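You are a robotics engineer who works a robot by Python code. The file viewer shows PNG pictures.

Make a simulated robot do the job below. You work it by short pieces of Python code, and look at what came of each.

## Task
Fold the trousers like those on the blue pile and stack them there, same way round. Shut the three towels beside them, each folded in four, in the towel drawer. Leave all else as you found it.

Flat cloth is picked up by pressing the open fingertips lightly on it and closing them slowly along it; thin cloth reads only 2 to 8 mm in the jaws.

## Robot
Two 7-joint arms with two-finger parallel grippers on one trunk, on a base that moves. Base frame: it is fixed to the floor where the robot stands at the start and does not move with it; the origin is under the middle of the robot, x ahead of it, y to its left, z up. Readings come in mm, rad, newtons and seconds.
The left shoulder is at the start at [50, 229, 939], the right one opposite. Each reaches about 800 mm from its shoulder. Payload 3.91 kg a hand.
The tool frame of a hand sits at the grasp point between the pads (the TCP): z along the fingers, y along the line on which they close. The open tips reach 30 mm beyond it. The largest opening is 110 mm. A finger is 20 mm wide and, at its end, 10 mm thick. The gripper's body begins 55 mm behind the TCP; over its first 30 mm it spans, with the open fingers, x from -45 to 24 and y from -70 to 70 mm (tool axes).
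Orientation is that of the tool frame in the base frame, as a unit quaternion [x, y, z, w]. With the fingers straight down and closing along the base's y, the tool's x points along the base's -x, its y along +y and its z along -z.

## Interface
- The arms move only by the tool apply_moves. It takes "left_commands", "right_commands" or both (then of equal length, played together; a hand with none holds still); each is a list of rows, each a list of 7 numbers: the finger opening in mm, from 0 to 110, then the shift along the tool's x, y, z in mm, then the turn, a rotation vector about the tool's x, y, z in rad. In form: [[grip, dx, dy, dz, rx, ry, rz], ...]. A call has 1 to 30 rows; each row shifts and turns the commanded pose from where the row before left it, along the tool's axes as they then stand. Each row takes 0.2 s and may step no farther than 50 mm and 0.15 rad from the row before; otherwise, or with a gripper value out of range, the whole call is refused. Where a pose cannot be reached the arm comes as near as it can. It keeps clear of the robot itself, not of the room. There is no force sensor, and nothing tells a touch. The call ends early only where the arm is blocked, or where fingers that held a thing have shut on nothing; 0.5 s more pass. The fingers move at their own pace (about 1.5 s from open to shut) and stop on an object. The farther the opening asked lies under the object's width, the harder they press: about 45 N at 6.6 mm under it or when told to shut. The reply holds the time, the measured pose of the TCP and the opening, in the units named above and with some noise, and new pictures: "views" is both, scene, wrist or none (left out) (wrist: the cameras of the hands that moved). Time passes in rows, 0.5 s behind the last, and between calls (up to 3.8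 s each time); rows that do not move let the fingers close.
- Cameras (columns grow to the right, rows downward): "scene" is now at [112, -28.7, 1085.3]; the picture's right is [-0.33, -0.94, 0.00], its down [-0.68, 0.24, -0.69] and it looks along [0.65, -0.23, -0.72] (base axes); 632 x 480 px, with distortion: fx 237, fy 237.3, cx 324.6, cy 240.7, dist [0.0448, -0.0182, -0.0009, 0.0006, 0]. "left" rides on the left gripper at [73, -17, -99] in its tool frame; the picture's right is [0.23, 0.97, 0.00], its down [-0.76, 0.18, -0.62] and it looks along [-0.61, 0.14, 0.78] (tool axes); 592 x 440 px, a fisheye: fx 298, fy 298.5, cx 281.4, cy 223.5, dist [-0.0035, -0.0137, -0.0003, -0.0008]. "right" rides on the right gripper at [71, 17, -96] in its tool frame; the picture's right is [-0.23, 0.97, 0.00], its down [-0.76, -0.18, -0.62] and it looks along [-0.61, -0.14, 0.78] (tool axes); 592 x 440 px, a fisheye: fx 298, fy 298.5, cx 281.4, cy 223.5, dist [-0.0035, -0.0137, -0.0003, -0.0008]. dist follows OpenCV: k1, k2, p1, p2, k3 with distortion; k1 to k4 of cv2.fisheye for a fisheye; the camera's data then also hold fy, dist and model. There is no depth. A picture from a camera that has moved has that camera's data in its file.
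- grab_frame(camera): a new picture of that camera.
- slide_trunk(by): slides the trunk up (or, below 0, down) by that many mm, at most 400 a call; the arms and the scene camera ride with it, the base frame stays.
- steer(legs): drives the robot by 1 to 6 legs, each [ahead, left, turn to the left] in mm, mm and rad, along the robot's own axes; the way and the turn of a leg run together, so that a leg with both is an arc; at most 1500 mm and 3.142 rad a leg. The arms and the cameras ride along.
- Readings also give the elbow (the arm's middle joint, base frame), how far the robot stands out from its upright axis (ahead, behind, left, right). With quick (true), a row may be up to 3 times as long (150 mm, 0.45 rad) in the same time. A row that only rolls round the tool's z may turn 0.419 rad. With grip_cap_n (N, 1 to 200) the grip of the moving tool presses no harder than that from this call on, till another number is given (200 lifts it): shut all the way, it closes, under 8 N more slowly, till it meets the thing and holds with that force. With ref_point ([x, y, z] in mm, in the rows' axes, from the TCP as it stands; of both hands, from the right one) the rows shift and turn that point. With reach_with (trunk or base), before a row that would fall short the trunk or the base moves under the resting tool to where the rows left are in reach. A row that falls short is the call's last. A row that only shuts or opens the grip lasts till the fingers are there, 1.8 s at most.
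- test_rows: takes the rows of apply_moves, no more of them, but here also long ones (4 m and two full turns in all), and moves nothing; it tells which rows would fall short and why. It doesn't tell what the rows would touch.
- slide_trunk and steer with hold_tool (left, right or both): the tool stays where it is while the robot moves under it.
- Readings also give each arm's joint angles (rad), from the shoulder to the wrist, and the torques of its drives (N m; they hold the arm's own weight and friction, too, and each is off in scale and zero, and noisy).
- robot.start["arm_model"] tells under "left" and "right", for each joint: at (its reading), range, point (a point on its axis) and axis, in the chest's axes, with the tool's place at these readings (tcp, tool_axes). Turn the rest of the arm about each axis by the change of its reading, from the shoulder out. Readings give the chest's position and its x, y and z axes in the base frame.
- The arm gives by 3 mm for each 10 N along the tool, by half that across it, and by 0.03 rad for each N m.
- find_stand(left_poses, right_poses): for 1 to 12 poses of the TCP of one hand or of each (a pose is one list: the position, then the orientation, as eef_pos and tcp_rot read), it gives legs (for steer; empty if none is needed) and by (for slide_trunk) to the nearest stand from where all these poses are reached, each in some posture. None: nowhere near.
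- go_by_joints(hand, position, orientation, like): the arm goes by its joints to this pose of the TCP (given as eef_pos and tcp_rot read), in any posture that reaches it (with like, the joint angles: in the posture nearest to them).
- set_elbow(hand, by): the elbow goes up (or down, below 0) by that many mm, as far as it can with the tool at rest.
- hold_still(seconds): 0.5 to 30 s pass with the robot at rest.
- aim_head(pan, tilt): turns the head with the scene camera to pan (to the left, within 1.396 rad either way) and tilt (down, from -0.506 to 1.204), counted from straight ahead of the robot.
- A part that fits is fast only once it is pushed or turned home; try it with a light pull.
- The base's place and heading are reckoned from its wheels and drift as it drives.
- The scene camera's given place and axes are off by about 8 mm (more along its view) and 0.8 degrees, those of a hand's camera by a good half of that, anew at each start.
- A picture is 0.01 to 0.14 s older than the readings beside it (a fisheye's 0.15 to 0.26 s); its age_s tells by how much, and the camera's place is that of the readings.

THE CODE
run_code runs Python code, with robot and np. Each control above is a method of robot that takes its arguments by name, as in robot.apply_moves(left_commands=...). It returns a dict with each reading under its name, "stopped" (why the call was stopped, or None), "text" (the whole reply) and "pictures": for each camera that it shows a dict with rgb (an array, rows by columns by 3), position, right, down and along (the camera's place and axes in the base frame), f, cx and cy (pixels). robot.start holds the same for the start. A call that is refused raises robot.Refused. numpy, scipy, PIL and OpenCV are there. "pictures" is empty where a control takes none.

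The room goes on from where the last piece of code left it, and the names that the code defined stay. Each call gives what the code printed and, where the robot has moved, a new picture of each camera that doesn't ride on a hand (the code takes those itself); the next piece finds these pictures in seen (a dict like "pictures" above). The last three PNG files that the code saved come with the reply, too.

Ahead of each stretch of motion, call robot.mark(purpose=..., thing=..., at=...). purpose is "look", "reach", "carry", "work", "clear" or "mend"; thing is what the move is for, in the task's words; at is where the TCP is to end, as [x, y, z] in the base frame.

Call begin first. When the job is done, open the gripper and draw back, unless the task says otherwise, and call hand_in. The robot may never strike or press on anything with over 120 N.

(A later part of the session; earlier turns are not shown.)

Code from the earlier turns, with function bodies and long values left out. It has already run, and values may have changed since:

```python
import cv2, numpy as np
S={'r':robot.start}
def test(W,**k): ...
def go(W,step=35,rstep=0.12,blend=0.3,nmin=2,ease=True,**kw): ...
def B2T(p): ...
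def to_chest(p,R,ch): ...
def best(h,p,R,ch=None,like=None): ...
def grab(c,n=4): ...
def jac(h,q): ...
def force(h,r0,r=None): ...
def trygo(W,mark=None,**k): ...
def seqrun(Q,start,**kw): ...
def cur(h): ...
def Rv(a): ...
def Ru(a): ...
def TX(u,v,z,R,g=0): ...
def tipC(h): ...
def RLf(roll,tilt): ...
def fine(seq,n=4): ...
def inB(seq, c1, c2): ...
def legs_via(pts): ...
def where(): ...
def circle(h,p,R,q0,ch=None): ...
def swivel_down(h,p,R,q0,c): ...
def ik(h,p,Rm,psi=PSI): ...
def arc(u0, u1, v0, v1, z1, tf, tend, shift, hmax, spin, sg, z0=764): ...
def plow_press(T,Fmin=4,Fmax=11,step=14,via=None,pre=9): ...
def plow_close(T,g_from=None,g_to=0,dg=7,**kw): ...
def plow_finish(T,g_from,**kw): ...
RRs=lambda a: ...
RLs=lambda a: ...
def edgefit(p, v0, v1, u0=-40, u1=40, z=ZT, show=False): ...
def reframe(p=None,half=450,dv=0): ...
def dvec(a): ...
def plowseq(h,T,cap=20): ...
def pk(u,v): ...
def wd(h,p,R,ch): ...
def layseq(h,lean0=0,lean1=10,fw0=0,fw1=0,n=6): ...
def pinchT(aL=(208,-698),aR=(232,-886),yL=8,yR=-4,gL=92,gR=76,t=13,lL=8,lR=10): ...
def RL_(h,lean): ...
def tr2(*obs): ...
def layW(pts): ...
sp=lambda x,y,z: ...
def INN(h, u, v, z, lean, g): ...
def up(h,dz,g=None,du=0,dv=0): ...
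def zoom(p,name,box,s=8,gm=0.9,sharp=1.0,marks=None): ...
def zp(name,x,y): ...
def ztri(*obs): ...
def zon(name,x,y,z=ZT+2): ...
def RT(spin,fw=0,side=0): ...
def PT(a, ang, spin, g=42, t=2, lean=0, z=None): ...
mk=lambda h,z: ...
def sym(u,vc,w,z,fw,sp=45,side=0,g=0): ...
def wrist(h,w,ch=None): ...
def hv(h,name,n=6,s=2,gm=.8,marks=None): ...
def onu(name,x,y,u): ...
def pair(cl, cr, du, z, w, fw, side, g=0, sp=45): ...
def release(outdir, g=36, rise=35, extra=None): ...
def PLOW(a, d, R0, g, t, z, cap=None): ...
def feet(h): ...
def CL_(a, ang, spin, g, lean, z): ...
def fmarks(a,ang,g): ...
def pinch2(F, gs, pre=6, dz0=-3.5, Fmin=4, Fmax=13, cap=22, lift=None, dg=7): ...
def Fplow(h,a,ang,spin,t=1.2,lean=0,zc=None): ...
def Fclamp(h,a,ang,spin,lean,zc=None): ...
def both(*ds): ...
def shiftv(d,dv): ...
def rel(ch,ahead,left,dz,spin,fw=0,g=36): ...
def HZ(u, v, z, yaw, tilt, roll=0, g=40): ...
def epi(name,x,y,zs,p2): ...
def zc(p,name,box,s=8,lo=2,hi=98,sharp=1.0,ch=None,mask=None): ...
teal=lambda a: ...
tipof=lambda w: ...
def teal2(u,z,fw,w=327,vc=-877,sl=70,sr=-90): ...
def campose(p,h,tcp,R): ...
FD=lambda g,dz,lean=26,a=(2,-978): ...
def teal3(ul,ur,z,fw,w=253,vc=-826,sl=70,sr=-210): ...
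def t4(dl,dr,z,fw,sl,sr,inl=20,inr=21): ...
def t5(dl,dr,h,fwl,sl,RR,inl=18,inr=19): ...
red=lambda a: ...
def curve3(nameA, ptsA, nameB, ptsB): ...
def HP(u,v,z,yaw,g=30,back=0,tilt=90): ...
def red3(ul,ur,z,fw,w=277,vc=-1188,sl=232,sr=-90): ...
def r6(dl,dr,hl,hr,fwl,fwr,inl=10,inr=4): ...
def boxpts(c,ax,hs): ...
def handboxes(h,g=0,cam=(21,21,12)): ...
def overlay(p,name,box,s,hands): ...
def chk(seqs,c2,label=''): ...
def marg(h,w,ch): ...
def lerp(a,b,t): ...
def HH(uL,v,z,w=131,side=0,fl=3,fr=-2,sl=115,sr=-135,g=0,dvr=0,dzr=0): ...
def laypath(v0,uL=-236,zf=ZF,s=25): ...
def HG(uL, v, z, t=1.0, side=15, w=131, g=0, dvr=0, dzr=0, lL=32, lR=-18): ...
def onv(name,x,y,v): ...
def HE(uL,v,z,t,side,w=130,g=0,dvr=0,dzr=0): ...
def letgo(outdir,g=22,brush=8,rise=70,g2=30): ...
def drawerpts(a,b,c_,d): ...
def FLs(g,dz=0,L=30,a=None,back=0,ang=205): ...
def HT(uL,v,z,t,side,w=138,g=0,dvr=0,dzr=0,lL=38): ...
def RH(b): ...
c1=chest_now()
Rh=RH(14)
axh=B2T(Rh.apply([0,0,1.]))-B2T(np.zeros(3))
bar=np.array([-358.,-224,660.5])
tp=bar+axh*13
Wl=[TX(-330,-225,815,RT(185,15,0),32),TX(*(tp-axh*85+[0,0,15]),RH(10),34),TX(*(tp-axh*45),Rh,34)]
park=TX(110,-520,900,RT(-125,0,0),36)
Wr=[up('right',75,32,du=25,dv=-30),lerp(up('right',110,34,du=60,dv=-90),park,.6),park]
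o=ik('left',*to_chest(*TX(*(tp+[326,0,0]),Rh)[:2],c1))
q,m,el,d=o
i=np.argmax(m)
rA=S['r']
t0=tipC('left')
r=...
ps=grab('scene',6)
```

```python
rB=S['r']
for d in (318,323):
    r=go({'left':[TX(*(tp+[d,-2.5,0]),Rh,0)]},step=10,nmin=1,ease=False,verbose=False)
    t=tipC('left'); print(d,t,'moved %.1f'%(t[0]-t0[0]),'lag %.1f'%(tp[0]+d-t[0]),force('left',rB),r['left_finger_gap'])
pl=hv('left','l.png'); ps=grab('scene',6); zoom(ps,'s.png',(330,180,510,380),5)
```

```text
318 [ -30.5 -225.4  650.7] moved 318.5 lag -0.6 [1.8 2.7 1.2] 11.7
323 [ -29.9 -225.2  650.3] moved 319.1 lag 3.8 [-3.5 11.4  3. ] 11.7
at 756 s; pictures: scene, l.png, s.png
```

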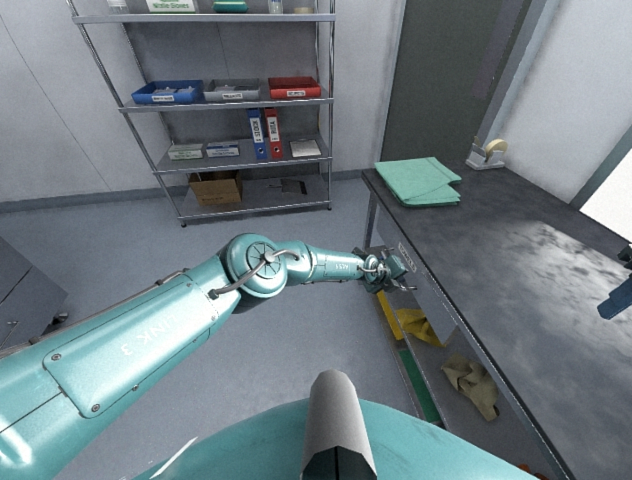

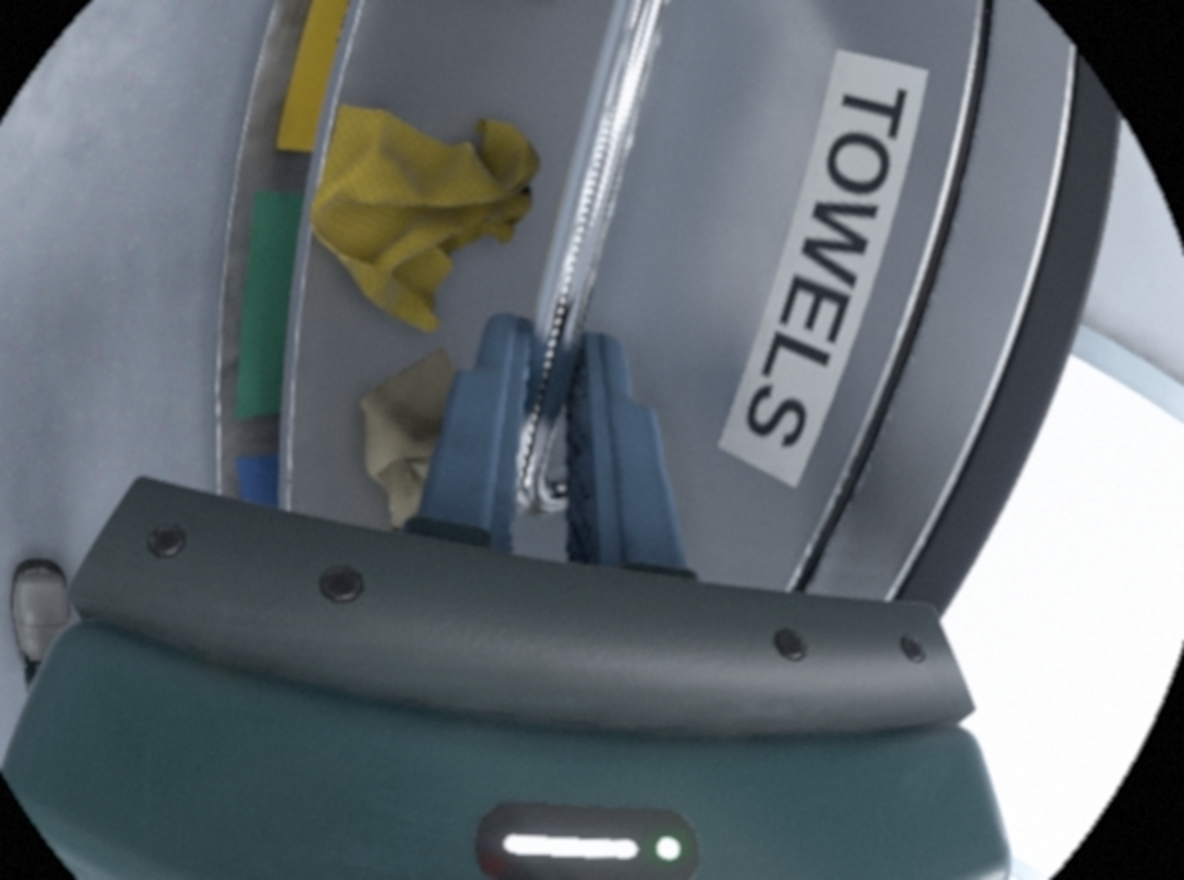

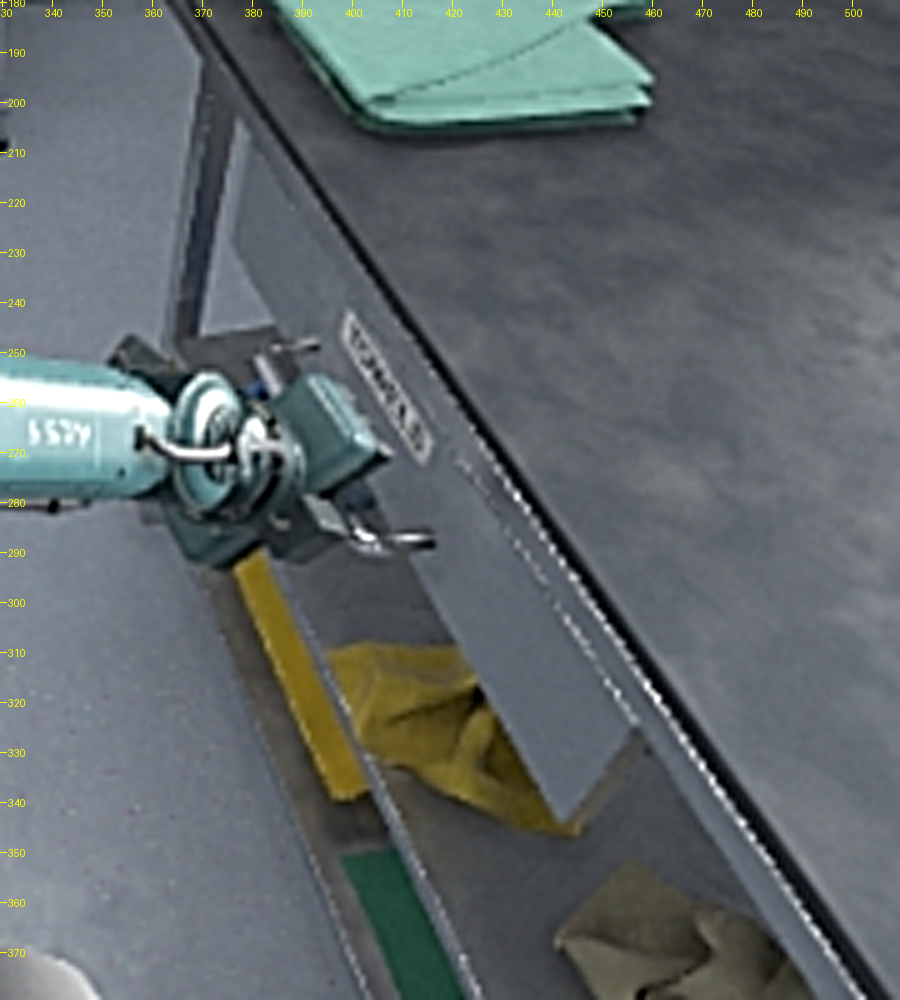

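```python
tq=tp+[320,-2,0]
Wl=[TX(*(tq-axh*55),Rh,36),TX(-170,-270,800,Rh,50)]
robot.mark(purpose='clear',thing='towel drawer handle',at=[float(x) for x in Wl[-1][0]])
r=seqrun({'left':[TX(*(tq+[1,0,0]),Rh,20),TX(*tq,Rh,32),TX(*tq,Rh,32)]},{'left':cur('left')})
print(tipC('left'),r['left_finger_gap'])
r=trygo({'left':Wl},step=32)
print(tipC('left'),tipC('right'),r['left_finger_gap'],r['right_finger_gap'])
pl=hv('left','l.png'); pr=hv('right','r.png'); ps=grab('scene',6); zoom(ps,'s.png',(330,130,530,380),4)
```

```text
[ -26.9 -224.8  652.7] 32.0
8 rows: every row is in reach
left pos [ 443.3 -262.6  820.8] err [ 0.  -2.8  0.2] rot err 0.004 gap 48.8 q [2.044, -0.035, -2.562, 1.782, -0.349, -0.276, 0.833]
[-169.3 -272.6  800.3] [ 110.3 -521.4  900. ] 48.8 36.3
at 759 s; pictures: scene, l.png, r.png, s.png
```

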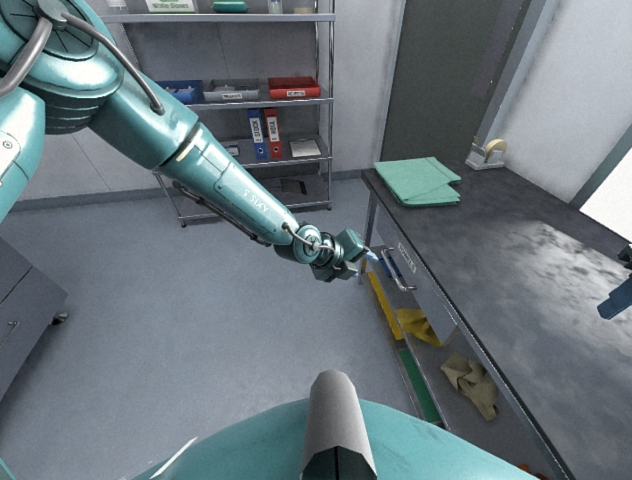

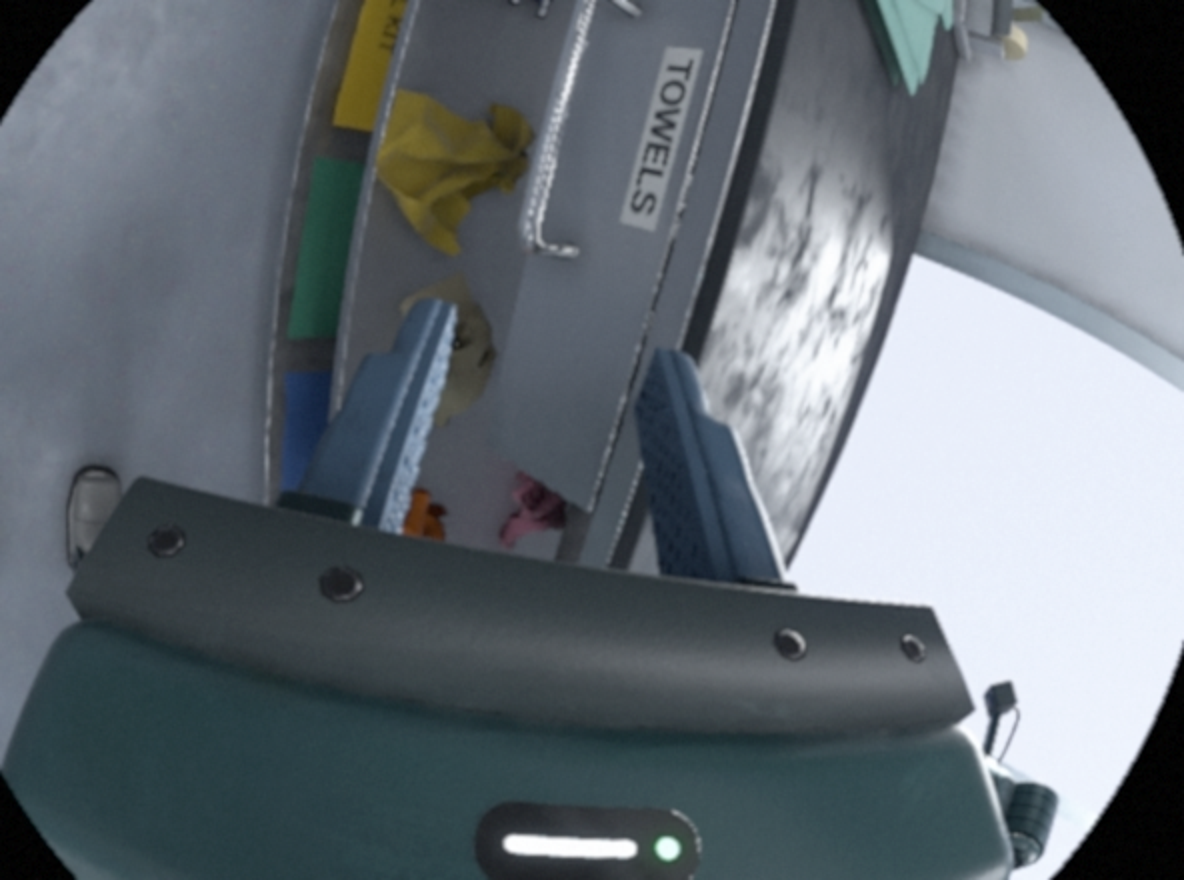

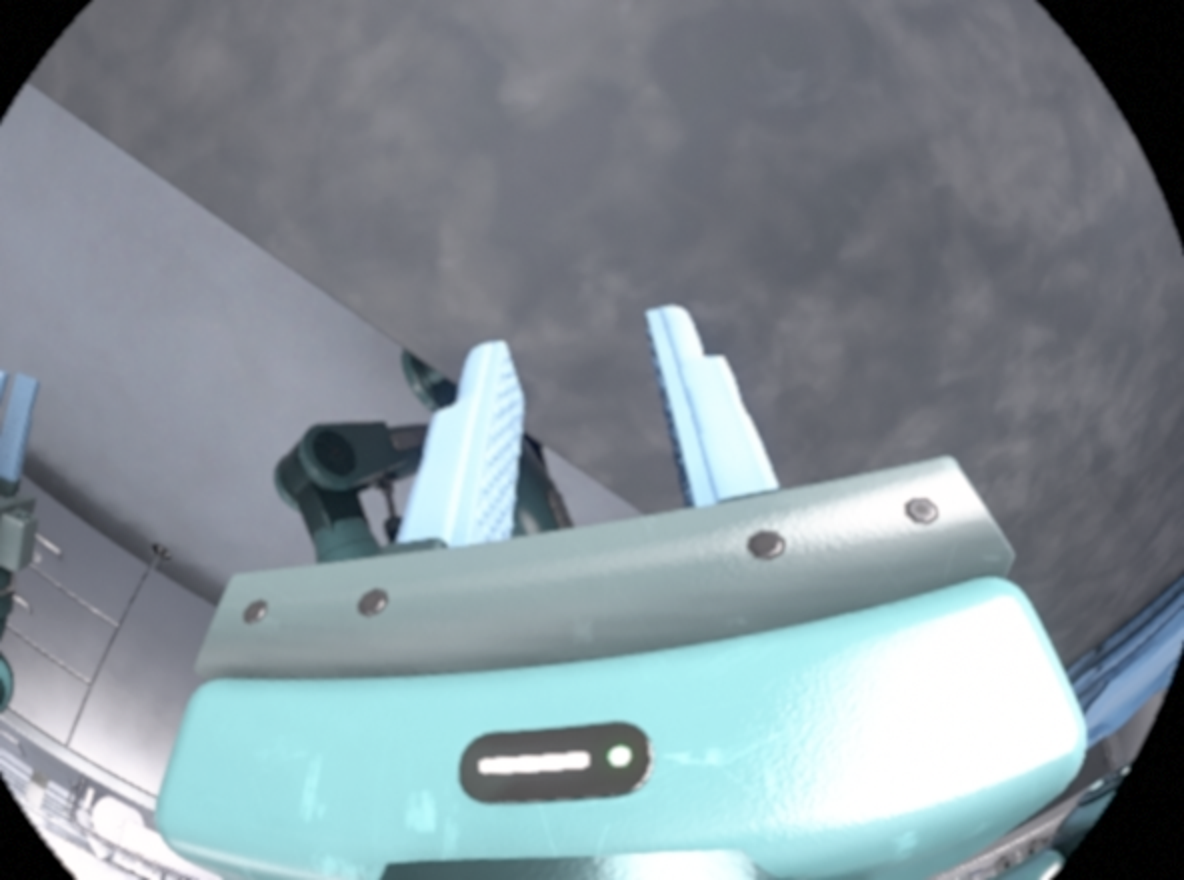

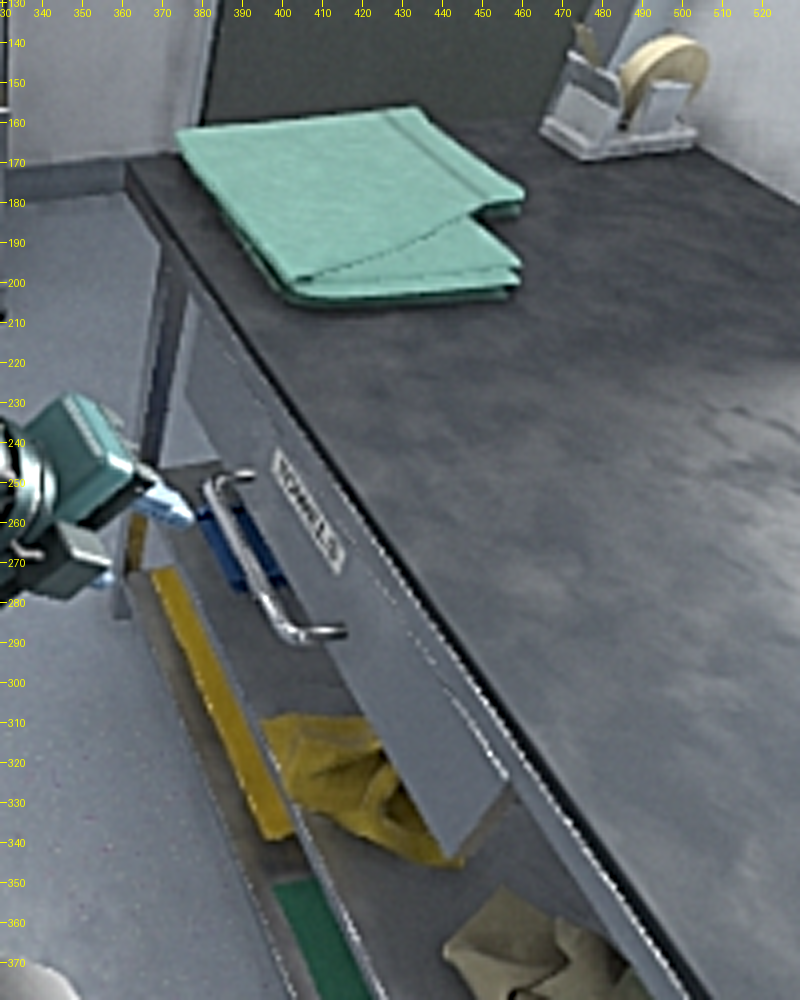

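Request:
hand_in()

```text
Handed in.
```

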